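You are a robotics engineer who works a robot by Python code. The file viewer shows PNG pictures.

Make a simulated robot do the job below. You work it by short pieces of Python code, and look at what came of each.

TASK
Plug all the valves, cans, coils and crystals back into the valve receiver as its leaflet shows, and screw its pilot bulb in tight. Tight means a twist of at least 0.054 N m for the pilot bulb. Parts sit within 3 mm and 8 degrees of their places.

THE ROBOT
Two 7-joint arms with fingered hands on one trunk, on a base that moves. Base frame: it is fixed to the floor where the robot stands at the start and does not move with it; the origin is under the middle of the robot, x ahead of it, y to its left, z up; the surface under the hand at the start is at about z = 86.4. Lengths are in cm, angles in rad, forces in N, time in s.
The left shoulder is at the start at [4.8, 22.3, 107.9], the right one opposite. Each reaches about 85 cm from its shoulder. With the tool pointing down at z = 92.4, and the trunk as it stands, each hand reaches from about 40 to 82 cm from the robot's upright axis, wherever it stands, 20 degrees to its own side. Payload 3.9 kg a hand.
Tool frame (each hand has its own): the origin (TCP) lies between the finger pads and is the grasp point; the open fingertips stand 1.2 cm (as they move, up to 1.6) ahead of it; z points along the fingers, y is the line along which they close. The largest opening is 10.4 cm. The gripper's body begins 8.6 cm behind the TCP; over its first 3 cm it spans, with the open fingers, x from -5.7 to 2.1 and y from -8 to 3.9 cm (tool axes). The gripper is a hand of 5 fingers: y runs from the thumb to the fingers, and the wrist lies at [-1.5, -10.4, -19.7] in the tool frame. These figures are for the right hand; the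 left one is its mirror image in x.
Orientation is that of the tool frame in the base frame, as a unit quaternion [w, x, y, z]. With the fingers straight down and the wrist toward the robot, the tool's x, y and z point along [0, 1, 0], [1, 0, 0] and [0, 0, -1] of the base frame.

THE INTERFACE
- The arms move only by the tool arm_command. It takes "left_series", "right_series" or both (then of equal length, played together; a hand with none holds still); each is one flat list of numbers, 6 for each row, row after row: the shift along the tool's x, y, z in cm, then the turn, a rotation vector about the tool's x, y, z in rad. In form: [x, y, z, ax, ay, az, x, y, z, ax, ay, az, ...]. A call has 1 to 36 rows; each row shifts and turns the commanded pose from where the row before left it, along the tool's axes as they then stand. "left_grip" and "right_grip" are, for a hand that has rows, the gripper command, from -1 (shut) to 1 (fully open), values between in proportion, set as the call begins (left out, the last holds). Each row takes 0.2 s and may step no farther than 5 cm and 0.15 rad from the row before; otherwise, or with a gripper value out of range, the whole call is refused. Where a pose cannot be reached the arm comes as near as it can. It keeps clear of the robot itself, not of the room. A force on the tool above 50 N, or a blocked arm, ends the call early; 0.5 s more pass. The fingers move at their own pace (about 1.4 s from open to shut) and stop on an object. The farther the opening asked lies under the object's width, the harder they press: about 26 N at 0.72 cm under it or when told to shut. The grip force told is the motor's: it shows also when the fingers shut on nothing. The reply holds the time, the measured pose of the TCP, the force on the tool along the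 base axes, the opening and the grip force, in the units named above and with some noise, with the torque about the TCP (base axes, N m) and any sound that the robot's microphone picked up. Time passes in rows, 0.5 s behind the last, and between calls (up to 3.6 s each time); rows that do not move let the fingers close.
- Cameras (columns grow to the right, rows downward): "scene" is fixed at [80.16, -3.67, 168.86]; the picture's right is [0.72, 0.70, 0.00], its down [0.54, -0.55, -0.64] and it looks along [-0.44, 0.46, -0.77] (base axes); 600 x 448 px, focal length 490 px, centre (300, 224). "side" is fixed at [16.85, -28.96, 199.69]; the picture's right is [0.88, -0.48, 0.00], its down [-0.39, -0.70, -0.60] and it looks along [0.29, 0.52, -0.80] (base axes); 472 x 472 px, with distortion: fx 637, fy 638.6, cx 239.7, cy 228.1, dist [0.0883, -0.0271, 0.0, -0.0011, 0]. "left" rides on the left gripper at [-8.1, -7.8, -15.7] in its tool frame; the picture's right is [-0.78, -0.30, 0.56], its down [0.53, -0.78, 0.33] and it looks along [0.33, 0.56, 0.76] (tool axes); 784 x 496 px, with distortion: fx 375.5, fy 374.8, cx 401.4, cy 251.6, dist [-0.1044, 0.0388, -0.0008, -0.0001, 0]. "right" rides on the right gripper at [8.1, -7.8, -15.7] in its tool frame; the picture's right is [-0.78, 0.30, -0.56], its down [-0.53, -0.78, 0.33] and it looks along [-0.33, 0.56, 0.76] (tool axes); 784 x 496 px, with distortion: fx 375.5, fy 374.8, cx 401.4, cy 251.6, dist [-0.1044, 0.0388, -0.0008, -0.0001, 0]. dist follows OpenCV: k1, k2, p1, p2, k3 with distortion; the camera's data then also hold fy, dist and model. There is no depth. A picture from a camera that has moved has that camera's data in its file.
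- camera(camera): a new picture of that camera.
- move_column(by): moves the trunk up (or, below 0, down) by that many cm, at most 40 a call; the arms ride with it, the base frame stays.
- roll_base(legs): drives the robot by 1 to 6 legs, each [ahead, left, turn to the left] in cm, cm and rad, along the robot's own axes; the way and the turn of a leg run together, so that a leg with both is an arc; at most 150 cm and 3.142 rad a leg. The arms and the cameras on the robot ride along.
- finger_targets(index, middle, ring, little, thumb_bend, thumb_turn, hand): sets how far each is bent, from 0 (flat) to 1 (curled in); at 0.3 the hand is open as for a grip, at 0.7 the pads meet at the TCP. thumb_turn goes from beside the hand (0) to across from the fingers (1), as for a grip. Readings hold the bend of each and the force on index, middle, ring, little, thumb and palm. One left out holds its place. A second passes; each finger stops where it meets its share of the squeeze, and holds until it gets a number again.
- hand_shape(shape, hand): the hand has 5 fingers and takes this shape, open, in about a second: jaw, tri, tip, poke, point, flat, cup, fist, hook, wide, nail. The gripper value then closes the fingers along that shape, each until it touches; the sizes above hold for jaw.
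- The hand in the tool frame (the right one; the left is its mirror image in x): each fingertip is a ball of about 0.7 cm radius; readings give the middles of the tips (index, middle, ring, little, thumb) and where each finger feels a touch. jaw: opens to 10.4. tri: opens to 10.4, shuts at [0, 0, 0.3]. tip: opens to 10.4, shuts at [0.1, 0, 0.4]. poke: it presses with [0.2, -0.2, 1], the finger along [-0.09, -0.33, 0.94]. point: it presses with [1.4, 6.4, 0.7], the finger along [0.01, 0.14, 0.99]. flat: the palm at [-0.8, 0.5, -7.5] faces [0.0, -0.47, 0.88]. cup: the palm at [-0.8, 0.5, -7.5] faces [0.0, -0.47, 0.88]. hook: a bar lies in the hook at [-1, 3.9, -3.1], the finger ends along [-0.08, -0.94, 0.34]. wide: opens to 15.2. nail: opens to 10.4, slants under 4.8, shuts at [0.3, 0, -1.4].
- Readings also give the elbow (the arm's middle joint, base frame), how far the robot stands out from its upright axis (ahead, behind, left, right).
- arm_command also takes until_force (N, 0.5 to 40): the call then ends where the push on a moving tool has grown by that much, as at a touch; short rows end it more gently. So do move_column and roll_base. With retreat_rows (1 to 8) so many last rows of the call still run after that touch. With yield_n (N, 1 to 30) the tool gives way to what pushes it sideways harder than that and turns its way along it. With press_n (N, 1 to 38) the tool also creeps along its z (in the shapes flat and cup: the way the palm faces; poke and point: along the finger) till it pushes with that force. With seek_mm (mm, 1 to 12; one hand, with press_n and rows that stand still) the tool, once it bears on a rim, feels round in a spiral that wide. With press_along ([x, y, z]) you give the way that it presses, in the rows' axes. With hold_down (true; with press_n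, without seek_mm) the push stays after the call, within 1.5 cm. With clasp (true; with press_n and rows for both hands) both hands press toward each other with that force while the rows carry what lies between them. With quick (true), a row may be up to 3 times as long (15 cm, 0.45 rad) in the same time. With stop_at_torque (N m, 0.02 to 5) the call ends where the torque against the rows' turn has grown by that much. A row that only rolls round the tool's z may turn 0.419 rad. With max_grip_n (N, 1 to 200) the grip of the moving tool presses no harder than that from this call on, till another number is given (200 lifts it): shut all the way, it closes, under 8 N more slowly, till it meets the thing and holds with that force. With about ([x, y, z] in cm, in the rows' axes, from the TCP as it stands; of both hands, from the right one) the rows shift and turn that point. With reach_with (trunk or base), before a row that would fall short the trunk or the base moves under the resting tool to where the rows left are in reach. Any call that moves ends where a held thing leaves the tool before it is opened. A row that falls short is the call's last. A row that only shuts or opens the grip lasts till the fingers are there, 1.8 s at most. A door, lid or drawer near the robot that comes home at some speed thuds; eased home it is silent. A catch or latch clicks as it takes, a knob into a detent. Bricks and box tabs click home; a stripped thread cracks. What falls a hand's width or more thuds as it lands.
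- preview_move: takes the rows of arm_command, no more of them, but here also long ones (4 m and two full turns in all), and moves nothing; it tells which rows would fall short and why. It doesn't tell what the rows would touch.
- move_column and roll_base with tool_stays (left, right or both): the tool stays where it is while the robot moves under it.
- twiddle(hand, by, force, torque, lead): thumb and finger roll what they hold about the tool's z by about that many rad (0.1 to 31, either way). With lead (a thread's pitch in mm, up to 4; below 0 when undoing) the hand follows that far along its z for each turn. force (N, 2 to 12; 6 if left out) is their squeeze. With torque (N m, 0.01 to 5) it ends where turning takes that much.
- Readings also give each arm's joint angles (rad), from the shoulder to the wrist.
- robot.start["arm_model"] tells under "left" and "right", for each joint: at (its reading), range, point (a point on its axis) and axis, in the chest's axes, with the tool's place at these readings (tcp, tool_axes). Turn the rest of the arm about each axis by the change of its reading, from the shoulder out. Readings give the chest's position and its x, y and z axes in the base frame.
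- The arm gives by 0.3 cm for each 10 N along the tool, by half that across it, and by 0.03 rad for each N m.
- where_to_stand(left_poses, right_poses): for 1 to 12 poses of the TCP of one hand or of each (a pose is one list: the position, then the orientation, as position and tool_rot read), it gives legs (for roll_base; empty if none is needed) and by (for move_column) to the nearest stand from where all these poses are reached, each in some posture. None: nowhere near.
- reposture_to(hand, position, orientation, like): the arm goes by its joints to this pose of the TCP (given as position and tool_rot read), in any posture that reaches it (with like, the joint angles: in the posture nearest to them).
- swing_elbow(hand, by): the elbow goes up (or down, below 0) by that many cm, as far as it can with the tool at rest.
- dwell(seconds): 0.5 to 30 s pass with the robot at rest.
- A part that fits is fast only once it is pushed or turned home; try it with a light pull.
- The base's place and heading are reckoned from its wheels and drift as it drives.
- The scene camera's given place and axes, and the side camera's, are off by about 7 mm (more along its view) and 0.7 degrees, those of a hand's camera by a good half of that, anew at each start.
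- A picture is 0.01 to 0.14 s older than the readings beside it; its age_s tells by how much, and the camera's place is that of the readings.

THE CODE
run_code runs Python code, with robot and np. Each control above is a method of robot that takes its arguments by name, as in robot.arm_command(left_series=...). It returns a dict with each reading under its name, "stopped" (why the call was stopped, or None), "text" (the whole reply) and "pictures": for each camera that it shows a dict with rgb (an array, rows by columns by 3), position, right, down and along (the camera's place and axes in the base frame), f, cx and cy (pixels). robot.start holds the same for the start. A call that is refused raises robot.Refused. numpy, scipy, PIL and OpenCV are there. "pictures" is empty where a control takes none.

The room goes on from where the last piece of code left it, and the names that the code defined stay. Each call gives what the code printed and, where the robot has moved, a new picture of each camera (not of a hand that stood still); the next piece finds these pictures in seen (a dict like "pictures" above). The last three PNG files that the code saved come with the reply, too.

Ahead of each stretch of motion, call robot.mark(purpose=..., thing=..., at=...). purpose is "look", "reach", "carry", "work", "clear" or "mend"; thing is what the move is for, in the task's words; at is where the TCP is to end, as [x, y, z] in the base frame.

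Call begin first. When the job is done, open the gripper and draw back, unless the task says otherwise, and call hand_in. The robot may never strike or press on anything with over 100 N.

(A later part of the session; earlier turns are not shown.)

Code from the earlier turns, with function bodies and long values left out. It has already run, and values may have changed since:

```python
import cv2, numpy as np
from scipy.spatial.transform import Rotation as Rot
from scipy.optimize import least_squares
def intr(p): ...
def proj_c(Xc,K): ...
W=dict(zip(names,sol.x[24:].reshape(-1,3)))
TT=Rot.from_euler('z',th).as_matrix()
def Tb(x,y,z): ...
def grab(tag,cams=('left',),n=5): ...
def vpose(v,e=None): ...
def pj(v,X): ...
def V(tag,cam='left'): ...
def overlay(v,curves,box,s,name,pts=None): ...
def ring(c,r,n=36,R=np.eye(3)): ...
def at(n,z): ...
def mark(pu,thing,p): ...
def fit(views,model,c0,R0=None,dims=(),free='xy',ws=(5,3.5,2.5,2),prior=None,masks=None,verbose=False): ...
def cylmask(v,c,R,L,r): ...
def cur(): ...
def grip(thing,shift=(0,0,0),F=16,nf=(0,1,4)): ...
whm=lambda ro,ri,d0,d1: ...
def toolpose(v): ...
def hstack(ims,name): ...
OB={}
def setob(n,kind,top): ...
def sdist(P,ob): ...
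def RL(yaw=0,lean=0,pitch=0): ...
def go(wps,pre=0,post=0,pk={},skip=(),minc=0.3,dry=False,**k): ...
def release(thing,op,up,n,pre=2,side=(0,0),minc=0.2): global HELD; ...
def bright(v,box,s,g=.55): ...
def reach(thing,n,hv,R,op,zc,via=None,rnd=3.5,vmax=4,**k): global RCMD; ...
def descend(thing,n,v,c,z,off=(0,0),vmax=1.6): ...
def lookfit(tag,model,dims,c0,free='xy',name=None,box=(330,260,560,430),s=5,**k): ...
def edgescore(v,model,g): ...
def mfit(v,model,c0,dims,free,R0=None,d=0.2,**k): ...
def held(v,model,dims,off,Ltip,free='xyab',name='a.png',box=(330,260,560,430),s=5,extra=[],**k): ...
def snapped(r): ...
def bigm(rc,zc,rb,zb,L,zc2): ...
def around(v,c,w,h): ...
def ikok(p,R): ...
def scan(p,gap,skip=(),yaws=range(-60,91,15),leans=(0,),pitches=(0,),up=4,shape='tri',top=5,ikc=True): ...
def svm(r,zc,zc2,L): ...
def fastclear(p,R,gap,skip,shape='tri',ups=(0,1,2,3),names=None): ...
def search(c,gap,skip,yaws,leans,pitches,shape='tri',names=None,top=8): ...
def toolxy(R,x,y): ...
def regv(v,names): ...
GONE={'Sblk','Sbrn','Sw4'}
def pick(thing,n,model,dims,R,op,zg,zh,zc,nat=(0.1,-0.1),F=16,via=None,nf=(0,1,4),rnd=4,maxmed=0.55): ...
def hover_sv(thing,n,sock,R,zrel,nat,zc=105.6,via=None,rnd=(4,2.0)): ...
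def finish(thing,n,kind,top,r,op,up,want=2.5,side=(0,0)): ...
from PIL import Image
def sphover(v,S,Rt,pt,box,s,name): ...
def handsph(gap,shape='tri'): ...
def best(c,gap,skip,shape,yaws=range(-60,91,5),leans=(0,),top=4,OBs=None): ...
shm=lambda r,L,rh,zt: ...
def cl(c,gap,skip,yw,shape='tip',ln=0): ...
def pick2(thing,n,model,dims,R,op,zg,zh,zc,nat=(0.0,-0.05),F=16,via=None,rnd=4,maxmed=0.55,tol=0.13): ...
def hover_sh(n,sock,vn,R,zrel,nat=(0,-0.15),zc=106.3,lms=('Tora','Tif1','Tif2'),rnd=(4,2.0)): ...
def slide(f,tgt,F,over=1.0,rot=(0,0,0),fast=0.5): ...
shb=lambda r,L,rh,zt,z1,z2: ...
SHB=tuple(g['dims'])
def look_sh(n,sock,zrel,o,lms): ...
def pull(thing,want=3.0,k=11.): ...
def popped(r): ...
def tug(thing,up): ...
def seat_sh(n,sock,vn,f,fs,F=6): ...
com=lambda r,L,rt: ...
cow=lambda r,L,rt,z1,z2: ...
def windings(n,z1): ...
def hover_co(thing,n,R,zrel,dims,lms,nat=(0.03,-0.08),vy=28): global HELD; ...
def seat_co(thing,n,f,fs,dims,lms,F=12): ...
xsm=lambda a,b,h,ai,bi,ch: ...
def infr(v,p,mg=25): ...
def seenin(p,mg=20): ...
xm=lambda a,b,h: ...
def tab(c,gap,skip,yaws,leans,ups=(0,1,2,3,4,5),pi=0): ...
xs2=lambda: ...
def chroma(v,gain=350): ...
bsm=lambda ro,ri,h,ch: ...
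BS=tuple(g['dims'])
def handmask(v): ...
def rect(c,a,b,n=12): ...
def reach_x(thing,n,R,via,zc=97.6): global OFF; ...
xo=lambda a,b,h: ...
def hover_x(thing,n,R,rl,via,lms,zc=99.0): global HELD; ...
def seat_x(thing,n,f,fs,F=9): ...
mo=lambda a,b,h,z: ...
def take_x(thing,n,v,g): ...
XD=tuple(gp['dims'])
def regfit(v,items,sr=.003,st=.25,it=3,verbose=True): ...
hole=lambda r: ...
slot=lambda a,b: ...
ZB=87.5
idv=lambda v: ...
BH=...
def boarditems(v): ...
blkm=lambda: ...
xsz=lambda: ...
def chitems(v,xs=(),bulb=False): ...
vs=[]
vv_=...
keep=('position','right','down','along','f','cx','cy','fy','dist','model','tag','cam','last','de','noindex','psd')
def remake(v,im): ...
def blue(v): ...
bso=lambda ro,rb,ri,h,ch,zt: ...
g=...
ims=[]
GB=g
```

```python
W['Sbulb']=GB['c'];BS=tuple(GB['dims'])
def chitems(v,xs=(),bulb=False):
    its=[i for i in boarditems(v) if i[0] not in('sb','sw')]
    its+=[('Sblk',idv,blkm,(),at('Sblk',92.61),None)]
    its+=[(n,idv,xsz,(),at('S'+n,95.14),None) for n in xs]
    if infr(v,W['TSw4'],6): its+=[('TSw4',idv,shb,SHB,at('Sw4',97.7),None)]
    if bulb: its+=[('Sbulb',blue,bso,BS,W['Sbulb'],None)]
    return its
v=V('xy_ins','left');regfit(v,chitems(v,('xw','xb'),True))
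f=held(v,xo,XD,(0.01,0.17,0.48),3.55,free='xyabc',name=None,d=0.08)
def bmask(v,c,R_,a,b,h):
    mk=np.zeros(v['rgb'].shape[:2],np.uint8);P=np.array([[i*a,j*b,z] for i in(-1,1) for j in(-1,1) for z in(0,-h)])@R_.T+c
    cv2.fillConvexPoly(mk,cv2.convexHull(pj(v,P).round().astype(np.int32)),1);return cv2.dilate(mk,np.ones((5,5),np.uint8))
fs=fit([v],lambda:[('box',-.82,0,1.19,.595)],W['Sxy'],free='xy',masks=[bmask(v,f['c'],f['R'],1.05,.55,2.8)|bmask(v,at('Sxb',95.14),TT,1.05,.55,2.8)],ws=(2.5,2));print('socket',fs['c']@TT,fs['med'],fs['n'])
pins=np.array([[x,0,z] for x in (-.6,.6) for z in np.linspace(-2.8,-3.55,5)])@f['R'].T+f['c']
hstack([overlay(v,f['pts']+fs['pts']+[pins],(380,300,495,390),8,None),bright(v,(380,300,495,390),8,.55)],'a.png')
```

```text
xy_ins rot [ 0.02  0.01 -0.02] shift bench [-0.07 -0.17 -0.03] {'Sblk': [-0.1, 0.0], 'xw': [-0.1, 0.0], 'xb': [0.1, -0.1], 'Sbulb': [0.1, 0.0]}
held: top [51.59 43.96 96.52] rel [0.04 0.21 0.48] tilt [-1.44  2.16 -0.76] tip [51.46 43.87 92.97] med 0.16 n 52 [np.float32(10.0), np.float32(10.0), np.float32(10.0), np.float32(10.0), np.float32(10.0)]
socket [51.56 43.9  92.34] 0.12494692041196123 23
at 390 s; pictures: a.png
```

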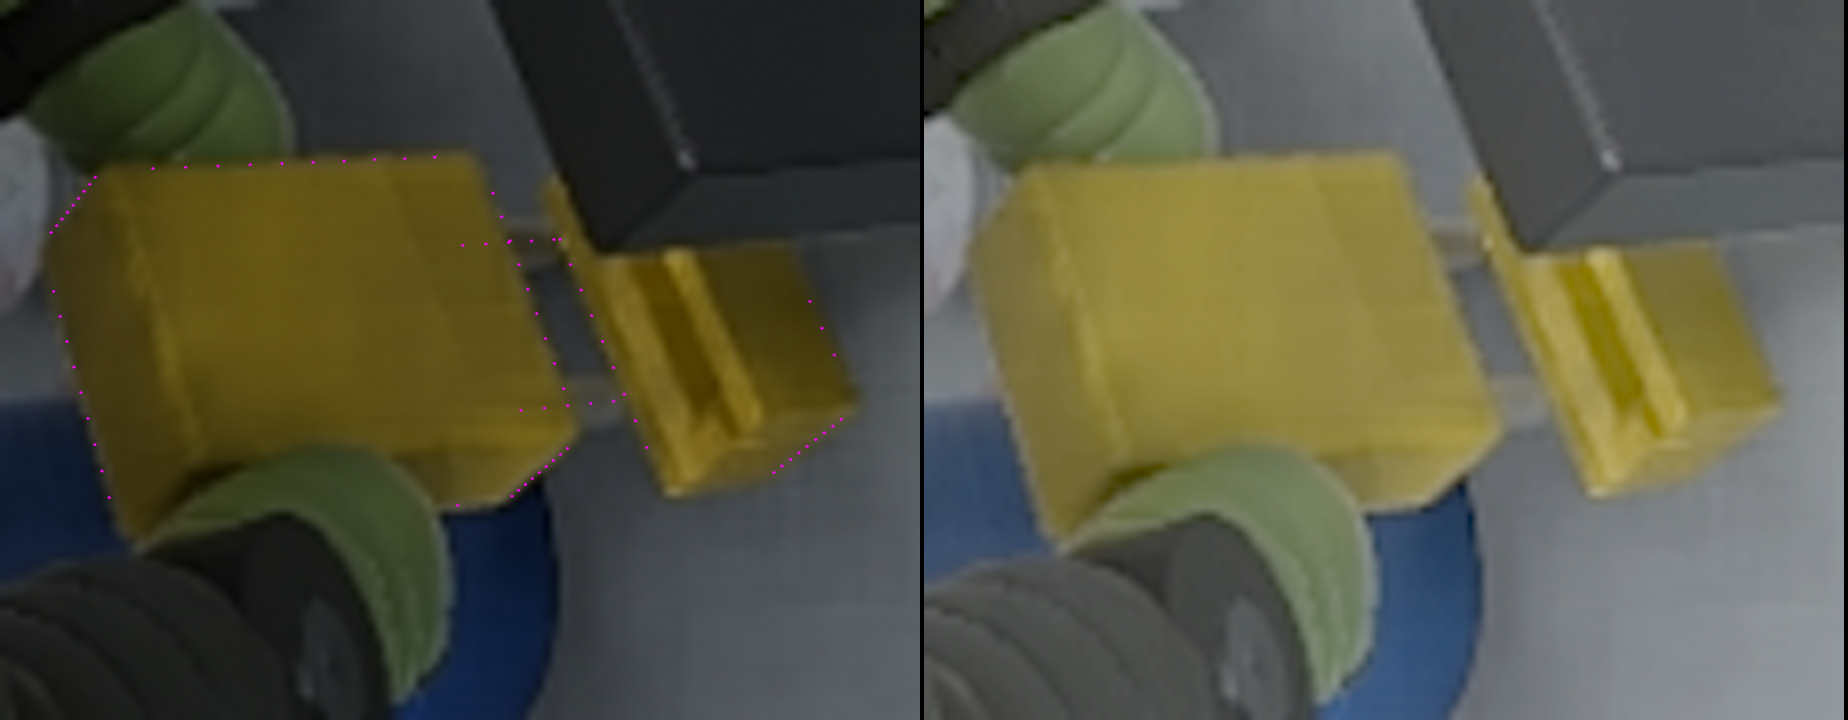

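```python
f['tilt']=np.array([-1.0,2.0,-0.5])
ok=seat_x('yellow crystal','xy',f,fs);print(ok)
```

```text
shift [-0.01 -0.02 -0.64] seat TCP z about 94.62
t 392.8 stopped stopped in row 12 (left hand): the force on the tool changed by as much as was asked; the commanded pose now lies on the row's line, as far along as the tool got T [51.71 43.85 94.56] tilt [29.06 -2.21  1.27] F [-0.56  2.03  3.8 ] M [ 0.03 -0.01  0.01] gap 1.71 grip 13.5 [13.4, 0.0, 0.1, 0.0, 13.6, 0.0]
   tips [-0.15, 1.42, 0.48] [0.75, -0.28, -5.91] [0.08, -1.63, 0.22] q [1.573, 1.199, -1.756, 2.007, 0.621, -1.37, 0.927]
    ['heard: snap', "stopped in row 12 (left hand): the force on the tool changed by as much as was asked; the commanded pose now lies on the row's line, as far along as the tool got"]
    {'left_touch': [[-0.2, 0.96, 0.4], None, None, None, [-0.17, -1.14, 0.24]], 'heard': 'snap', 'stopped in row 12 (left hand)': "the force on the tool changed by as much as was asked; the commanded pose now lies on the row's line, as far along as the tool got"}
seated [51.51 43.8  95.1 ] gap 0.09607851729862263 0.29094188473940946
t 393.8 stopped None T [51.75 43.69 94.72] tilt [28.95 -1.86  0.69] F [ 1.57  1.84 -1.2 ] M [ 0.03 -0.02  0.03] gap 1.71 grip 14.3 [13.6, 0.0, 0.1, 0.0, 12.2, 0.1]
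   tips [-0.15, 1.42, 0.48] [0.75, -0.28, -5.91] [-0.1, -1.65, 0.17] q [1.578, 1.206, -1.752, 2.009, 0.635, -1.365, 0.909]
    {'left_mean force': [0.94, 2.1, -0.78], 'left_touch': [[-0.2, 0.98, 0.4], None, None, None, [-0.1, -1.21, 0.29]]}
   pull: asked 0.33 cm, rose 0.25 cm, Fz -0.8 
True
at 394 s; pictures: scene, left, side, a.png
```

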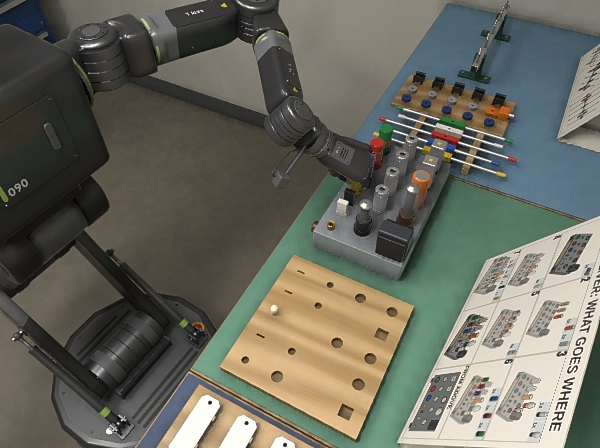

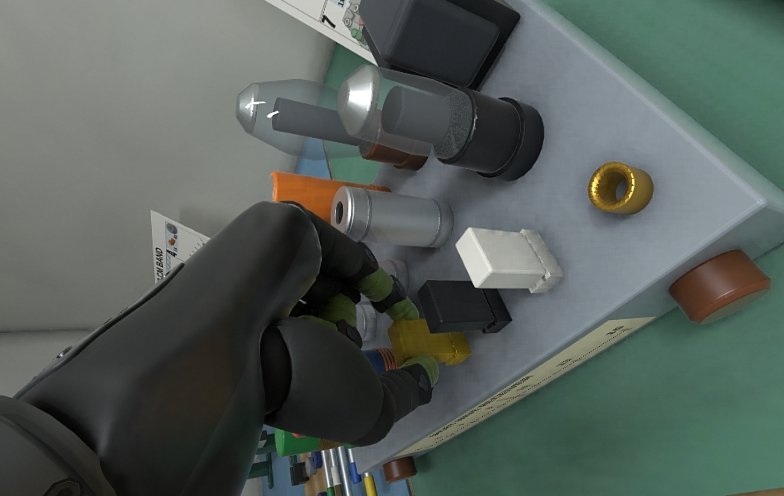

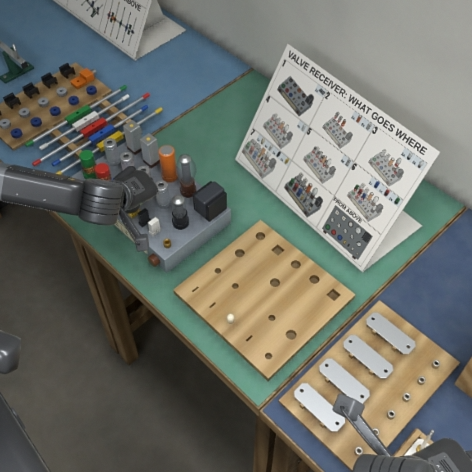

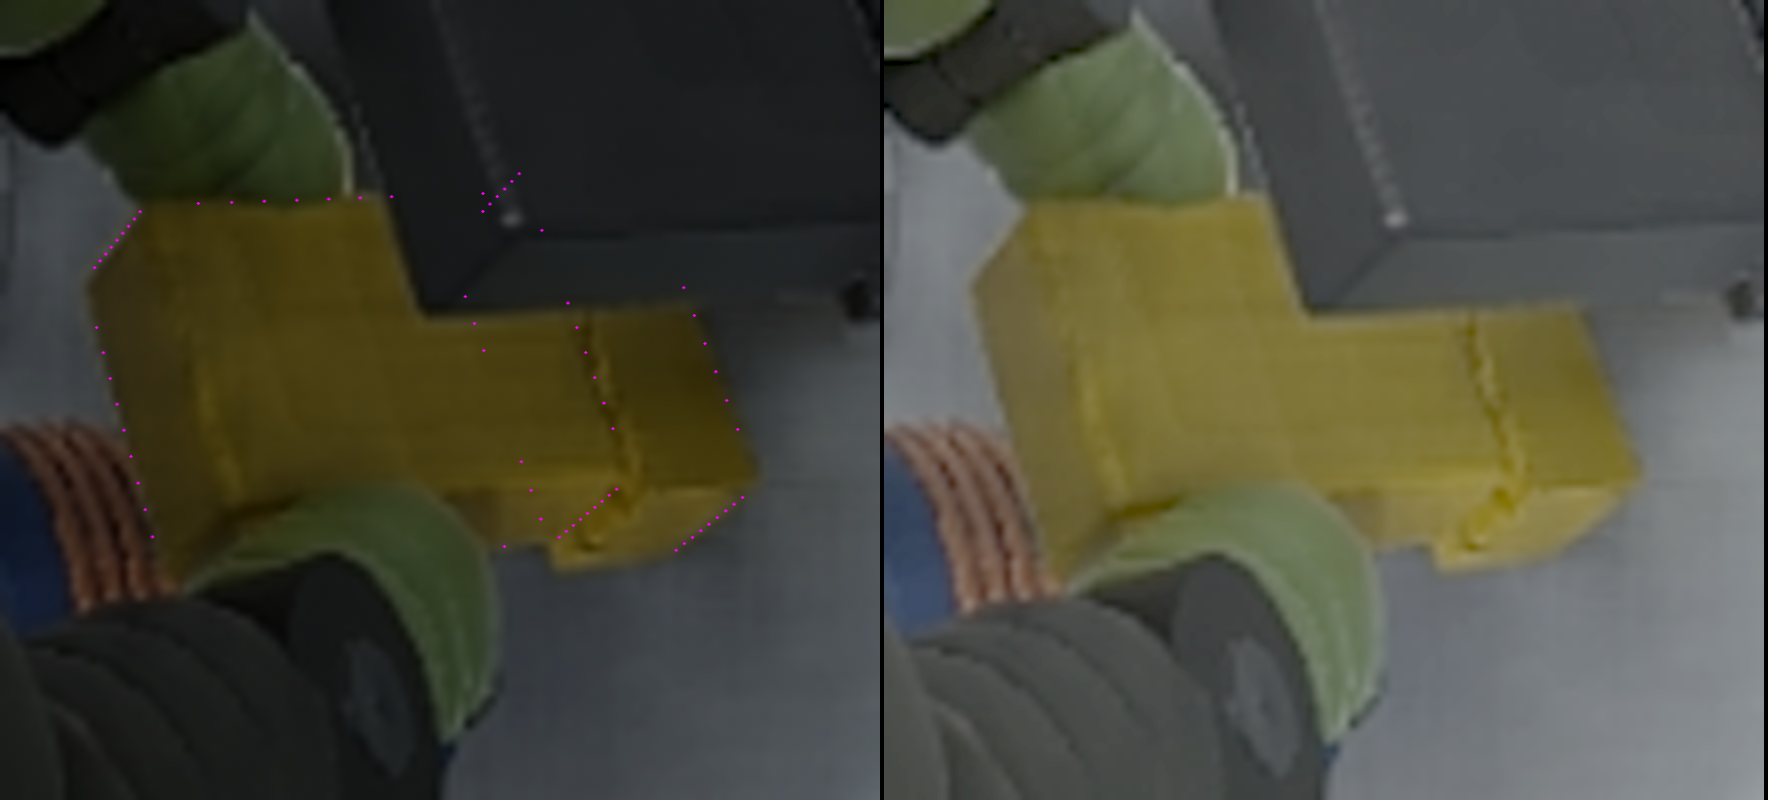

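```python
v=grab('xy_tug',n=12)['left'];v['noindex']=True;regfit(v,chitems(v,('xw','xb'),True))
g=fit([v],xo,at('Sxy',95.14),dims=XD,free='z',masks=[bmask(v,at('Sxb',95.14),TT,1.05,.55,2.8)],ws=(3,2));print('yellow top',g['c']@TT,g['med'])
assert abs(g['c'][2]-95.14)<0.12
setob('xy',(1.03,.53,3.6),at('Sxy',95.14));GONE.add('Sxy')
r=release('yellow crystal',2.65,3.3,'xy',side=(-0.8,-0.3),minc=0.15);assert not popped(r)
v=grab('xy_after',n=16)['left'];regfit(v,chitems(v,('xw','xb'),True))
g=fit([v],xo,at('Sxy',95.14),dims=XD,free='z',masks=[bmask(v,at('Sxb',95.14),TT,1.05,.55,2.8)],ws=(3,2));print('yellow top',g['c']@TT,g['med'])
for t in ('xw_hover','xw_pre','xw_held'):
    vv_=V(t,'left');regfit(vv_,boarditems(vv_),verbose=False)
ims=[]
B0=Tb(49.51,12.28,87.5)
for t in ('xy_held','xy_pre','xy_hover','xw_pre'):
    vv_=V(t,'left');c=pj(vv_,(B0+[0,0,1.1])[None])[0];box=(int(c[0])-36,int(c[1])-36,int(c[0])+36,int(c[1])+36)
    ims.append(np.vstack([overlay(vv_,[ring(B0+[0,0,z],.8)[::2] for z in (0,.5,1,1.5)]+[np.linspace(B0,B0+[0,0,2.5],6)],box,6.2,None),bright(vv_,box,6.2,1.2)]))
hstack(ims,'a.png')
```

```text
xy_tug rot [-0.02 -0.02 -0.06] shift bench [-0.04 -0.1  -0.15] {'Sblk': [-0.1, 0.1], 'xw': [-0.2, -0.0], 'xb': [0.2, -0.2], 'TSw4': [-0.1, 0.1], 'Sbulb': [0.2, 0.0]}
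yellow top [51.56 43.91 95.23] 0.2690307177334057
clearance [(0.57, 'shD', 'index', 0), (1.82, 'blu', 'ring', 0), (2.06, 'xy', 'middle', 0), (2.12, 'xb', 'thumb', 0)]
t 396.1 stopped None T [50.76 43.44 98.2 ] tilt [28.68 -1.91  0.6 ] F [ 0.82 -0.03  0.3 ] M [-0.    0.02 -0.02] gap 2.84 grip 0.0 [0.0, 0.0, 0.0, 0.0, 0.0, 0.1]
   tips [-0.12, 2.02, 0.36] [0.96, -0.46, -4.72] [-0.03, -2.06, 0.3] q [1.628, 1.23, -1.703, 2.063, 0.698, -1.435, 0.864]
   rows 5 err [-0.17 -0.07  0.13]
xy_after rot [-0.01 -0.06 -0.02] shift bench [-0.06 -0.05 -0.14] {'Sblk': [-0.1, 0.1], 'xw': [0.1, 0.0], 'xb': [0.1, -0.1], 'TSw4': [-0.2, -0.1], 'Sbulb': [0.0, 0.0]}
yellow top [51.56 43.91 95.24] 0.22712591047360847
at 396 s; pictures: scene, left, side, a.png
```

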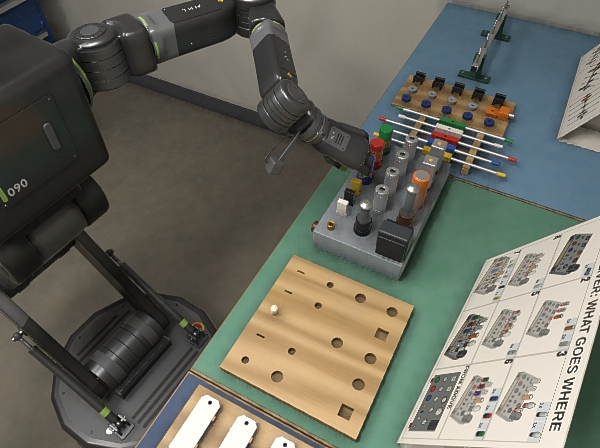

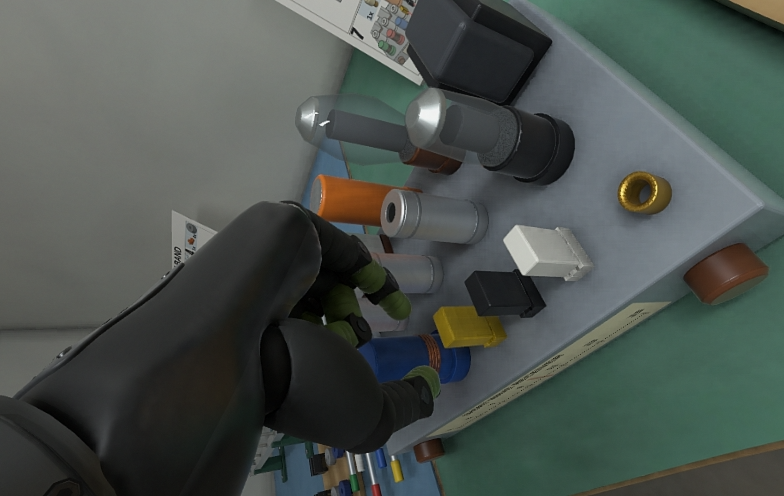

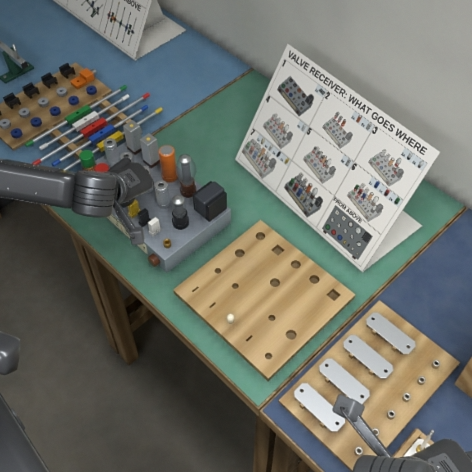

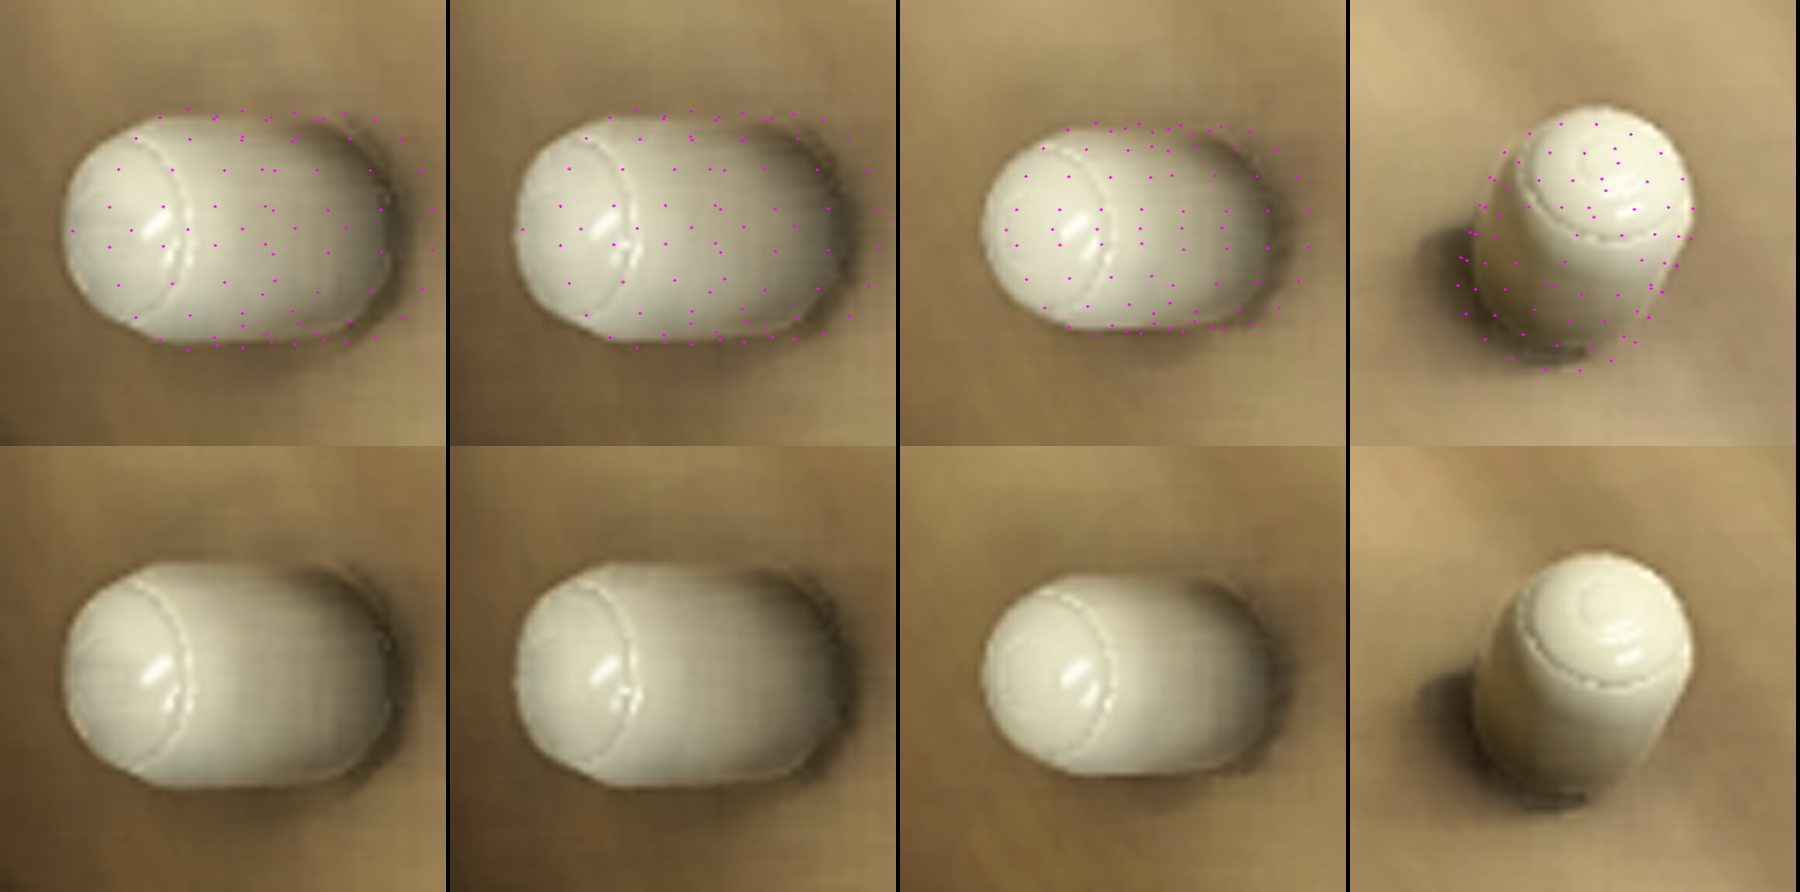

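```python
bum=lambda r,zr,rr,zb,rb,L,rl_:[('s',-.9,-2.0,r,r),('c',-zr,rr,'near'),('b',-zb,rb,0.1),('c',-L,rl_,'near')]
vs=[V(t,'left') for t in ('xy_held','xy_pre','xy_hover','xw_pre','xw_hover')]
g=fit(vs,bum,Tb(49.51,12.28,89.95),dims=(.76,.42,.65,.72,.72,2.2,.7),free='xy012346',ws=(3,2,1.5));print(g['c']@TT,g['dims'],g['med'])
ims=[]
for i in (0,2,3,4):
    vv_=vs[i];c=pj(vv_,(B0+[0,0,1.1])[None])[0];box=(int(c[0])-36,int(c[1])-36,int(c[0])+36,int(c[1])+36);ims.append(overlay(vv_,[g['pts'][i]],box,6.2,None))
hstack(ims,'a.png');BU=tuple(g['dims']);W['bulb']=g['c'];setob('bulb','bulb',W['bulb'])
for yw in range(-30,91,10): print(yw,fastclear(at('Sbulb',94.35),RL(yw),2.2,('Sbulb',),'tip',ups=(0,.5,1,1.5)),ikok(at('Sbulb',94.35),RL(yw)),ikok(at('bulb',89.1),RL(yw)))
```

```text
[49.5  12.28 89.95] [0.75 0.39 0.67 0.81 0.73 2.2  0.69] 0.1488988950618022
-30 (-0.32, 'blk', 'little') (0.0, 'j4 0.61') (0.0, 'j4 0.57')
-20 (0.1, 'blk', 'ring') (0.0, 'j4 0.55') (0.0, 'j4 0.55')
-10 (0.25, 'blk', 'ring') (0.0, 'j4 0.51') (0.0, 'j4 0.55')
0 (0.65, 'blk', 'ring') (0.0, 'j4 0.48') (0.0, 'j4 0.56')
10 (0.57, 'blk', 'middle') (0.0, 'j4 0.47') (0.0, 'j4 0.59')
20 (0.62, 'blk', 'middle') (0.0, 'j4 0.47') (0.0, 'j6 0.53')
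30 (0.62, 'blk', 'index') (0.0, 'j4 0.49') (0.0, 'j6 0.52')
40 (0.62, 'blk', 'index') (0.0, 'j6 0.52') (0.0, 'j6 0.48')
50 (0.77, 'blk', 'index') (0.0, 'j6 0.46') (0.0, 'j6 0.45')
60 (0.8, 'xw', 'index') (0.0, 'j6 0.41') (0.0, 'j6 0.42')
70 (0.58, 'xw', 'index') (0.0, 'j6 0.38') (0.0, 'j7 0.34')
80 (0.43, 'xw', 'index') (0.0, 'j6 0.35') (0.0, 'j7 0.25')
90 (0.37, 'xw', 'index') (0.0, 'j6 0.32') (0.01, 'j7 0.17')
at 396 s; pictures: a.png
```

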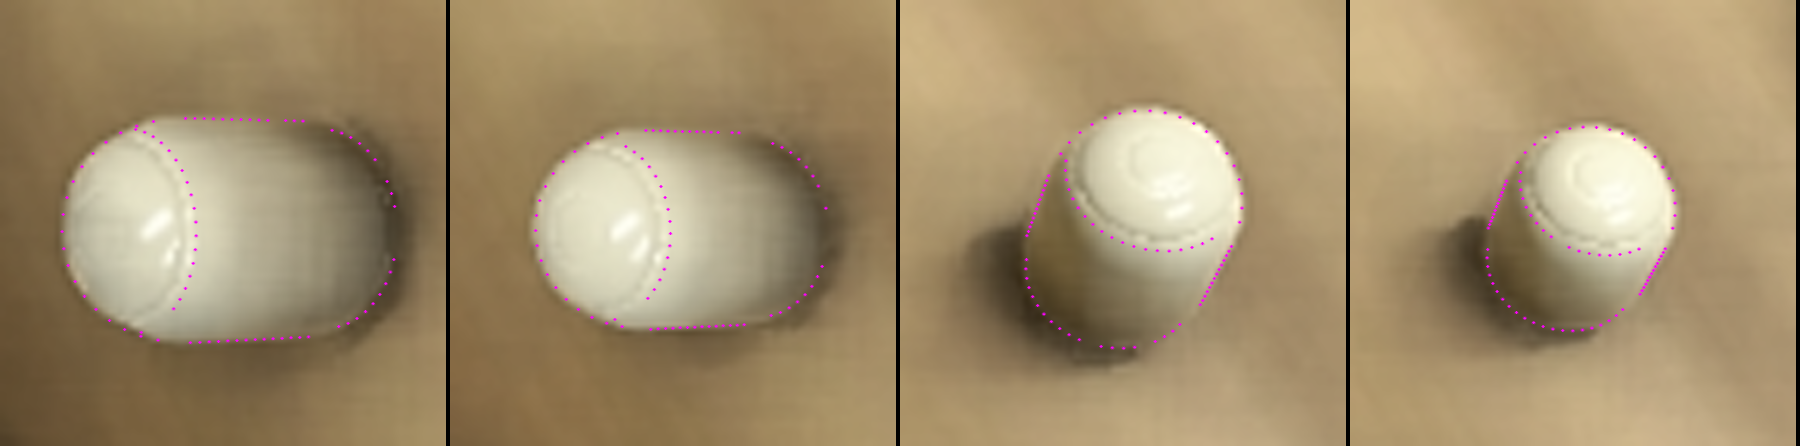

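```python
R=RL(55);off=R@np.array([-0.02,-0.05,.35]);OFF=-(off@TT)
reach('pilot bulb','bulb',at('bulb',92.4)+Tb(OFF[0],OFF[1],0),R,2.6,96.8,via=[(Tb(49.2,32,98.8),RL(14,18))],rnd=[5,4])
v=grab('bulb_hover',n=10)['left'];v['noindex']=True;regfit(v,boarditems(v))
g,sc=mfit(v,bum,W['bulb'],BU,'xy',d=0.1);print('seen',(g['c']-W['bulb'])@TT,'med %.2f'%g['med'],sc[:3])
overlay(v,g['pts'],(360,290,490,400),6,'c.png')
assert np.linalg.norm(g['c']-W['bulb'])<0.2
descend('pilot bulb','bulb',v,g['c'],88.72+OFF[2],off=OFF[:2],vmax=1.3)
v=grab('bulb_pre',n=12)['left'];v['noindex']=True;regfit(v,boarditems(v))
g,sc=mfit(v,bum,W['bulb'],BU,'xy',d=0.1);rl=(g['c']-toolpose(v)[1])@TT
gb=fit([v],bum,g['c'],dims=BU,free='xyab',ws=(2.5,2));print('rel',rl,'med %.2f'%g['med'],'tilt bias',np.degrees(gb['x'][3:5]))
overlay(v,g['pts'],(360,290,490,400),6,'b.png')
sh=(rl+OFF)*[1,1,0];print('shift',sh,'tool',R.T@TT@sh)
```

```text
clearance [(1.89, 'bulb', 'thumb', 14), (1.96, 'blk', 'index', 2), (2.2, 'xy', 'index', 0), (2.24, 'xb', 'index', 1)]
t 399.5 stopped None T [49.69 12.18 92.04] tilt [ 0.6   0.   55.01] F [-0.11  0.34 -0.4 ] M [-0.    0.02  0.03] gap 2.7 grip 0.0 [0.0, 0.0, 0.1, 0.0, 0.0, 0.1]
   tips [-0.12, 2.02, 0.36] [0.84, -0.45, -4.72] [-0.03, -2.06, 0.3] q [1.716, 0.255, -1.934, 1.646, 1.243, -1.73, 2.44]
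   rows 15 err [ 0.24 -0.18 -0.3 ]
bulb_hover rot [0.13 0.02 0.09] shift bench [-0.21  0.04  0.  ] {'v3': [0.1, 0.1], 'v2': [-0.0, 0.1], 'v1': [-0.1, 0.2], 'red': [-0.2, -0.1], 'grn': [0.1, -0.1], 'blu': [0.0, -0.1], 'ora': [0.1, -0.1], 'blk': [0.0, -0.0], 'big': [0.1, -0.0], 'v4': [-0.0, -0.0]}
seen [0.01 0.02 0.  ] med 0.14 [np.float32(8.15), np.float32(8.15), np.float32(8.14)]
clearance [(0.55, 'board', 'thumb', 2), (1.08, 'bulb', 'middle', 2)]
t 401.4 stopped None T [49.72 12.49 89.17] tilt [ 0.33 -0.05 55.01] F [ 0.09  1.02 -0.3 ] M [-0.01  0.    0.01] gap 2.7 grip 0.0 [0.0, 0.0, 0.1, 0.0, 0.1, 0.0]
   tips [-0.12, 2.02, 0.36] [0.84, -0.45, -4.72] [-0.03, -2.06, 0.3] q [1.665, 0.248, -1.974, 1.632, 1.199, -1.686, 2.468]
   rows 3 err [-0.03  0.1   0.19]
bulb_pre rot [ 0.06 -0.01  0.02] shift bench [-0.01  0.13 -0.02] {'v3': [-0.1, -0.0], 'v2': [0.1, 0.1], 'v1': [-0.1, 0.1], 'grn': [0.0, -0.1], 'blu': [0.0, -0.1], 'ora': [0.1, -0.1], 'blk': [-0.2, 0.1], 'big': [0.1, -0.1], 'v4': [0.0, 0.0]}
rel [ 0.02 -0.18  0.76] med 0.24 tilt bias [-0.25  0.23]
shift [ 0.04 -0.13  0.  ] tool [-0.1  -0.08  0.  ]
at 401 s; pictures: scene, left, side, c.png, b.png
```

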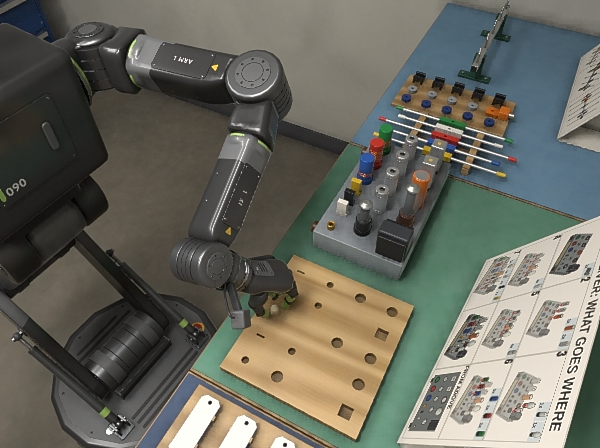

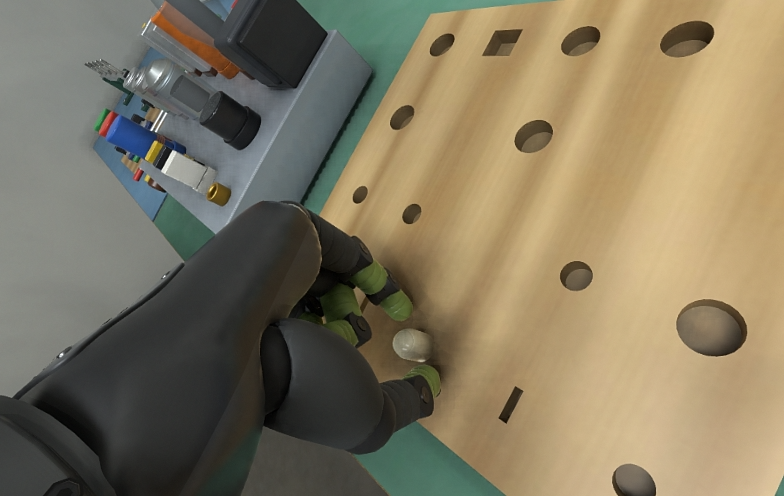

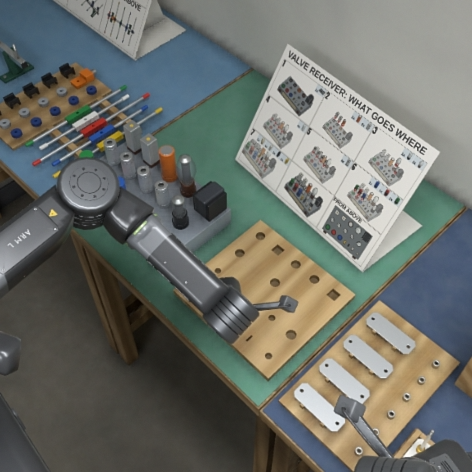

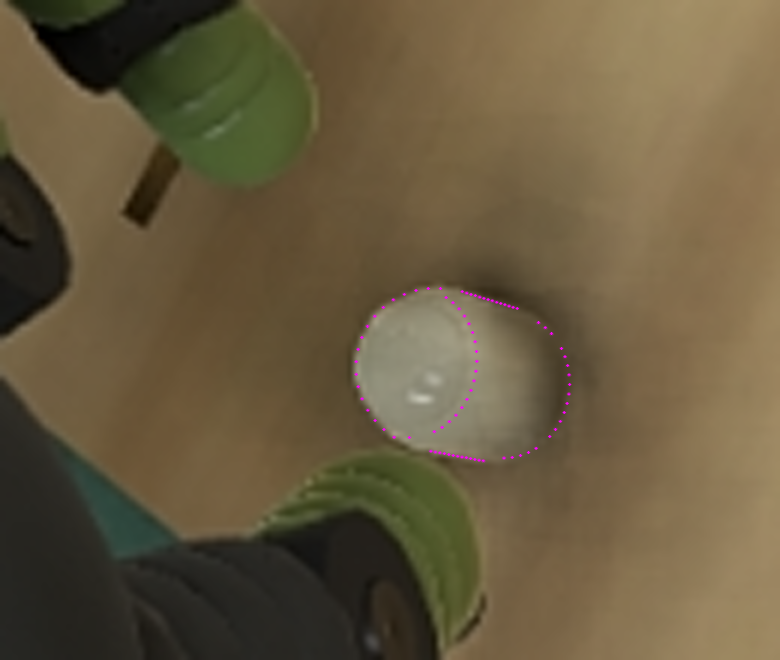

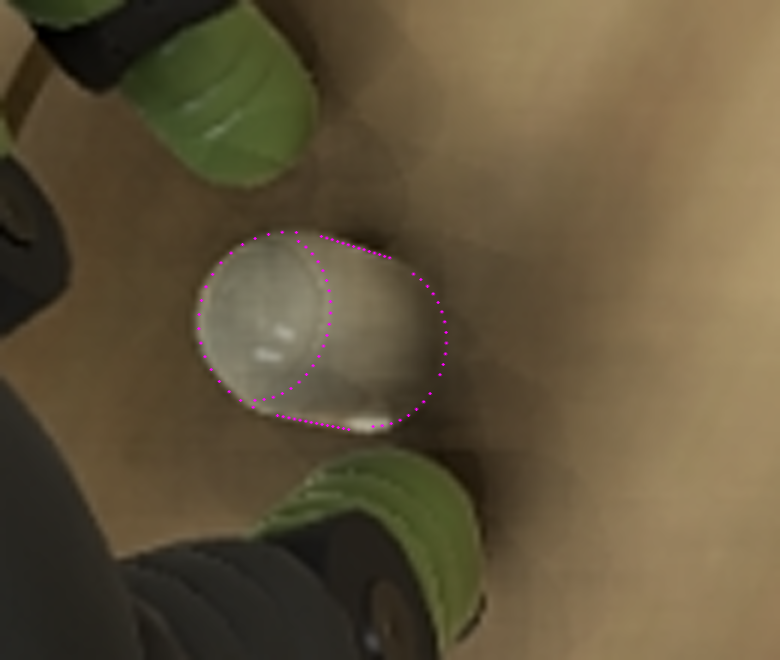

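```python
ok=grip('pilot bulb',(0.03,-0.1,-0.12),F=8,nf=(0,4));print(ok)
v=grab('bulb_held',n=12)['left'];v['noindex']=True;regfit(v,boarditems(v))
zrel=89.95-toolpose(v)[1][2]
f0=held(v,bum,BU,(0,-0.07,zrel),3.5,name=None,d=0.08);rl=(f0['c']-f0['pt'])@TT
hstack([overlay(v,f0['pts'],(375,305,455,385),9,None),bright(v,(375,305,455,385),9,.7)],'a.png')
```

```text
t 402.8 stopped None T [49.65 12.39 88.95] tilt [ 0.33 -0.05 55.01] F [-0.01  1.04  0.2 ] M [-0.02 -0.02  0.01] gap 1.25 grip 7.5 [6.0, 0.1, 0.0, 0.0, 6.0, 0.1]
   tips [-0.09, 1.11, 0.42] [0.8, -0.33, -5.13] [0.04, -1.4, 0.19] q [1.66, 0.243, -1.974, 1.623, 1.196, -1.684, 2.466]
    {'left_mean force': [0.03, 0.02, -0.03], 'left_touch': [[0.03, 0.54, 0.34], None, None, None, [0.07, -0.89, 0.31]]}
True
bulb_held rot [0.06 0.04 0.01] shift bench [-0.16 -0.04 -0.06] {'v3': [-0.1, 0.0], 'v2': [-0.0, 0.2], 'v1': [0.0, 0.1], 'grn': [0.0, -0.1], 'blu': [-0.0, -0.1], 'ora': [0.1, -0.1], 'blk': [-0.1, 0.0], 'big': [0.1, -0.1]}
held: top [49.47 12.36 89.95] rel [-0.09 -0.02  0.97] tilt [ 0.07 -0.32 -0.  ] tip [49.49 12.36 86.45] med 0.23 n 73 [np.float32(8.39), np.float32(8.37), np.float32(8.35), np.float32(8.35), np.float32(8.34)]
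at 403 s; pictures: scene, left, side, a.png
```

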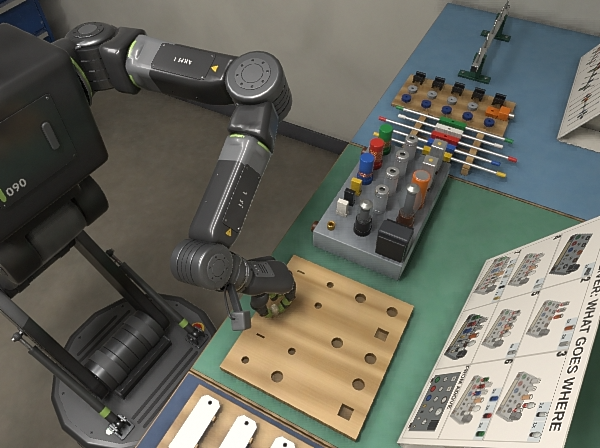

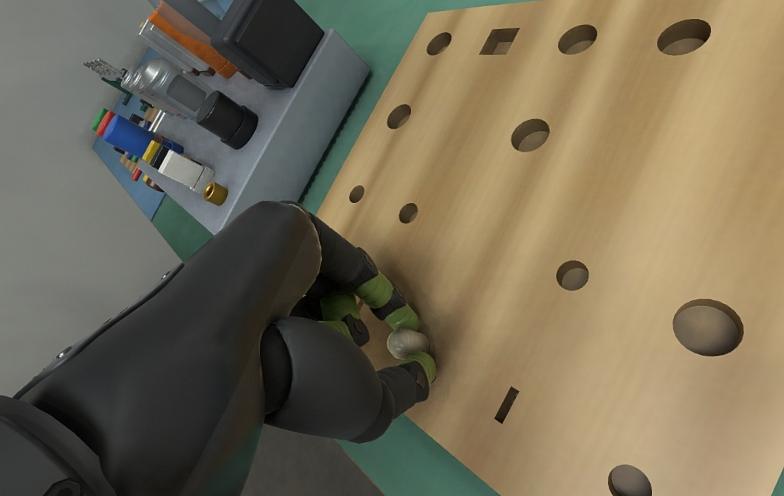

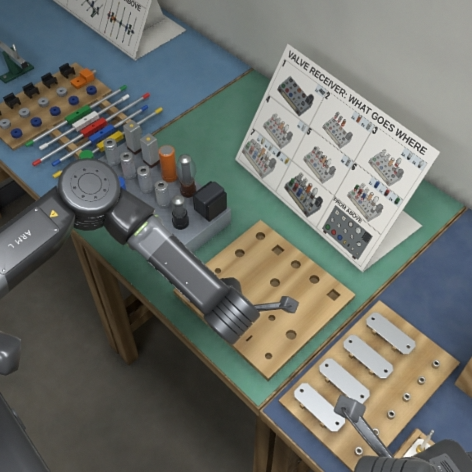

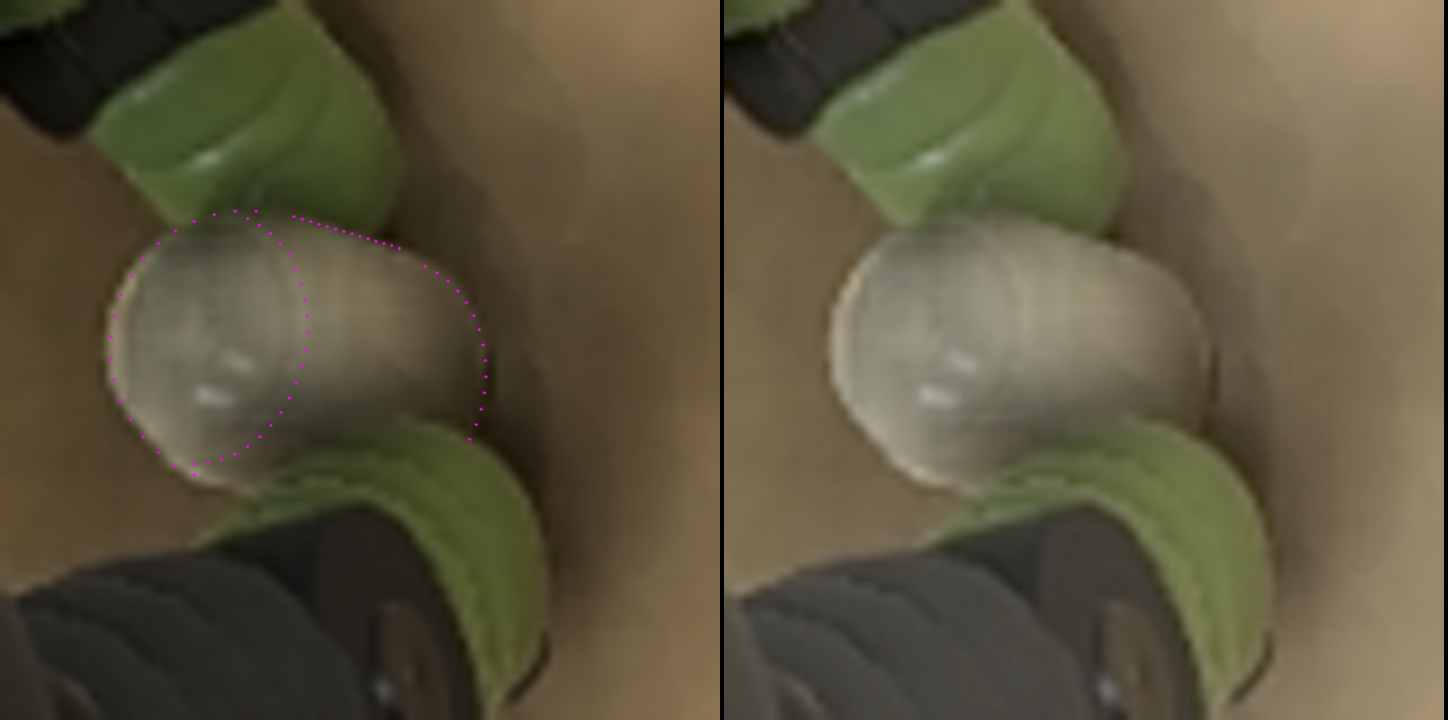

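```python
GONE.add('bulb');OB.pop('bulb');HELD=(0.76,-2.65,.97)
p0,R0=cur();dest=at('Sbulb',92.74+0.7+3.6-0.97)-Tb(rl[0],rl[1],0);mark('carry','pilot bulb',dest)
go([(np.array([p0[0],p0[1],96.6]),R0),(np.array([dest[0],dest[1],97.4]),R),(dest,R)],pk=dict(vmax=3.2,v0=.3,acc=.5,v1=.3,rnd=[4,1.2]))
vv=grab('bulb_ins',cams=('left','scene','side'),n=16);v=vv['left'];v['noindex']=True;regfit(v,chitems(v,(),False))
f=held(v,bum,BU,rl,3.6,name=None,d=0.08)
fs=fit([blue(v)],bso,W['Sbulb'],dims=BS,free='xy',masks=[cylmask(v,f['c']-[0,0,.5],f['R'],2.0,.76)|cylmask(v,f['c']-[0,0,2.4],f['R'],1.2,.5)],ws=(2.5,2));print('socket',fs['c']@TT,W['Sbulb']@TT,fs['med'],fs['n'])
base=np.concatenate([ring([0,0,z],.46)[::2] for z in (-3.2,-3.6)])@f['R'].T+f['c']
hstack([overlay(v,f['pts']+fs['pts']+[base],(378,310,478,390),8.5,None),bright(v,(378,310,478,390),8.5,.7)],'a.png')
c=pj(vv['scene'],W['Sbulb'][None])[0];Image.fromarray(bright(vv['scene'],(int(c[0])-30,int(c[1])-40,int(c[0])+30,int(c[1])+20),14,.8)).save('b.png')
```

```text
clearance [(0.53, 'Sbulb', 'held', 13), (0.73, 'board', 'thumb', 0), (1.22, 'blk', 'index', 13), (1.9, 'chassis', 'held', 13)]
t 406.9 stopped None T [51.04 32.64 95.93] tilt [ 0.33 -0.05 55.01] F [0.96 0.45 0.1 ] M [-0.01 -0.01  0.03] gap 1.22 grip 7.1 [6.3, 0.0, 0.0, 0.0, 6.0, 0.1]
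   tips [-0.09, 1.11, 0.42] [0.83, -0.16, -5.9] [-0.11, -1.38, 0.2] q [1.885, 0.833, -2.03, 1.911, 1.114, -1.62, 2.136]
    {'left_touch': [[-0.05, 0.63, 0.42], None, None, None, [0.12, -0.86, 0.26]]}
   rows 14 err [-0.23 -0.15 -0.14]
bulb_ins rot [ 0.06 -0.06  0.06] shift bench [-0.04  0.15  0.03] {'v1': [-0.0, 0.3], 'blu': [-0.3, 0.0], 'big': [0.0, -0.1], 'Sblk': [0.6, -0.1], 'TSw4': [-0.1, -0.0]}
held: top [50.85 32.54 96.95] rel [-0.08 -0.11  0.97] tilt [ 2.65 -0.94  0.  ] tip [50.9  32.71 93.35] med 0.15 n 69 [np.float32(8.49), np.float32(8.49), np.float32(8.49), np.float32(8.39), np.float32(8.39)]
socket [51.12 32.74 92.76] [51.14 32.69 92.76] 0.3334272778320066 52
at 407 s; pictures: scene, left, side, a.png, b.png
```

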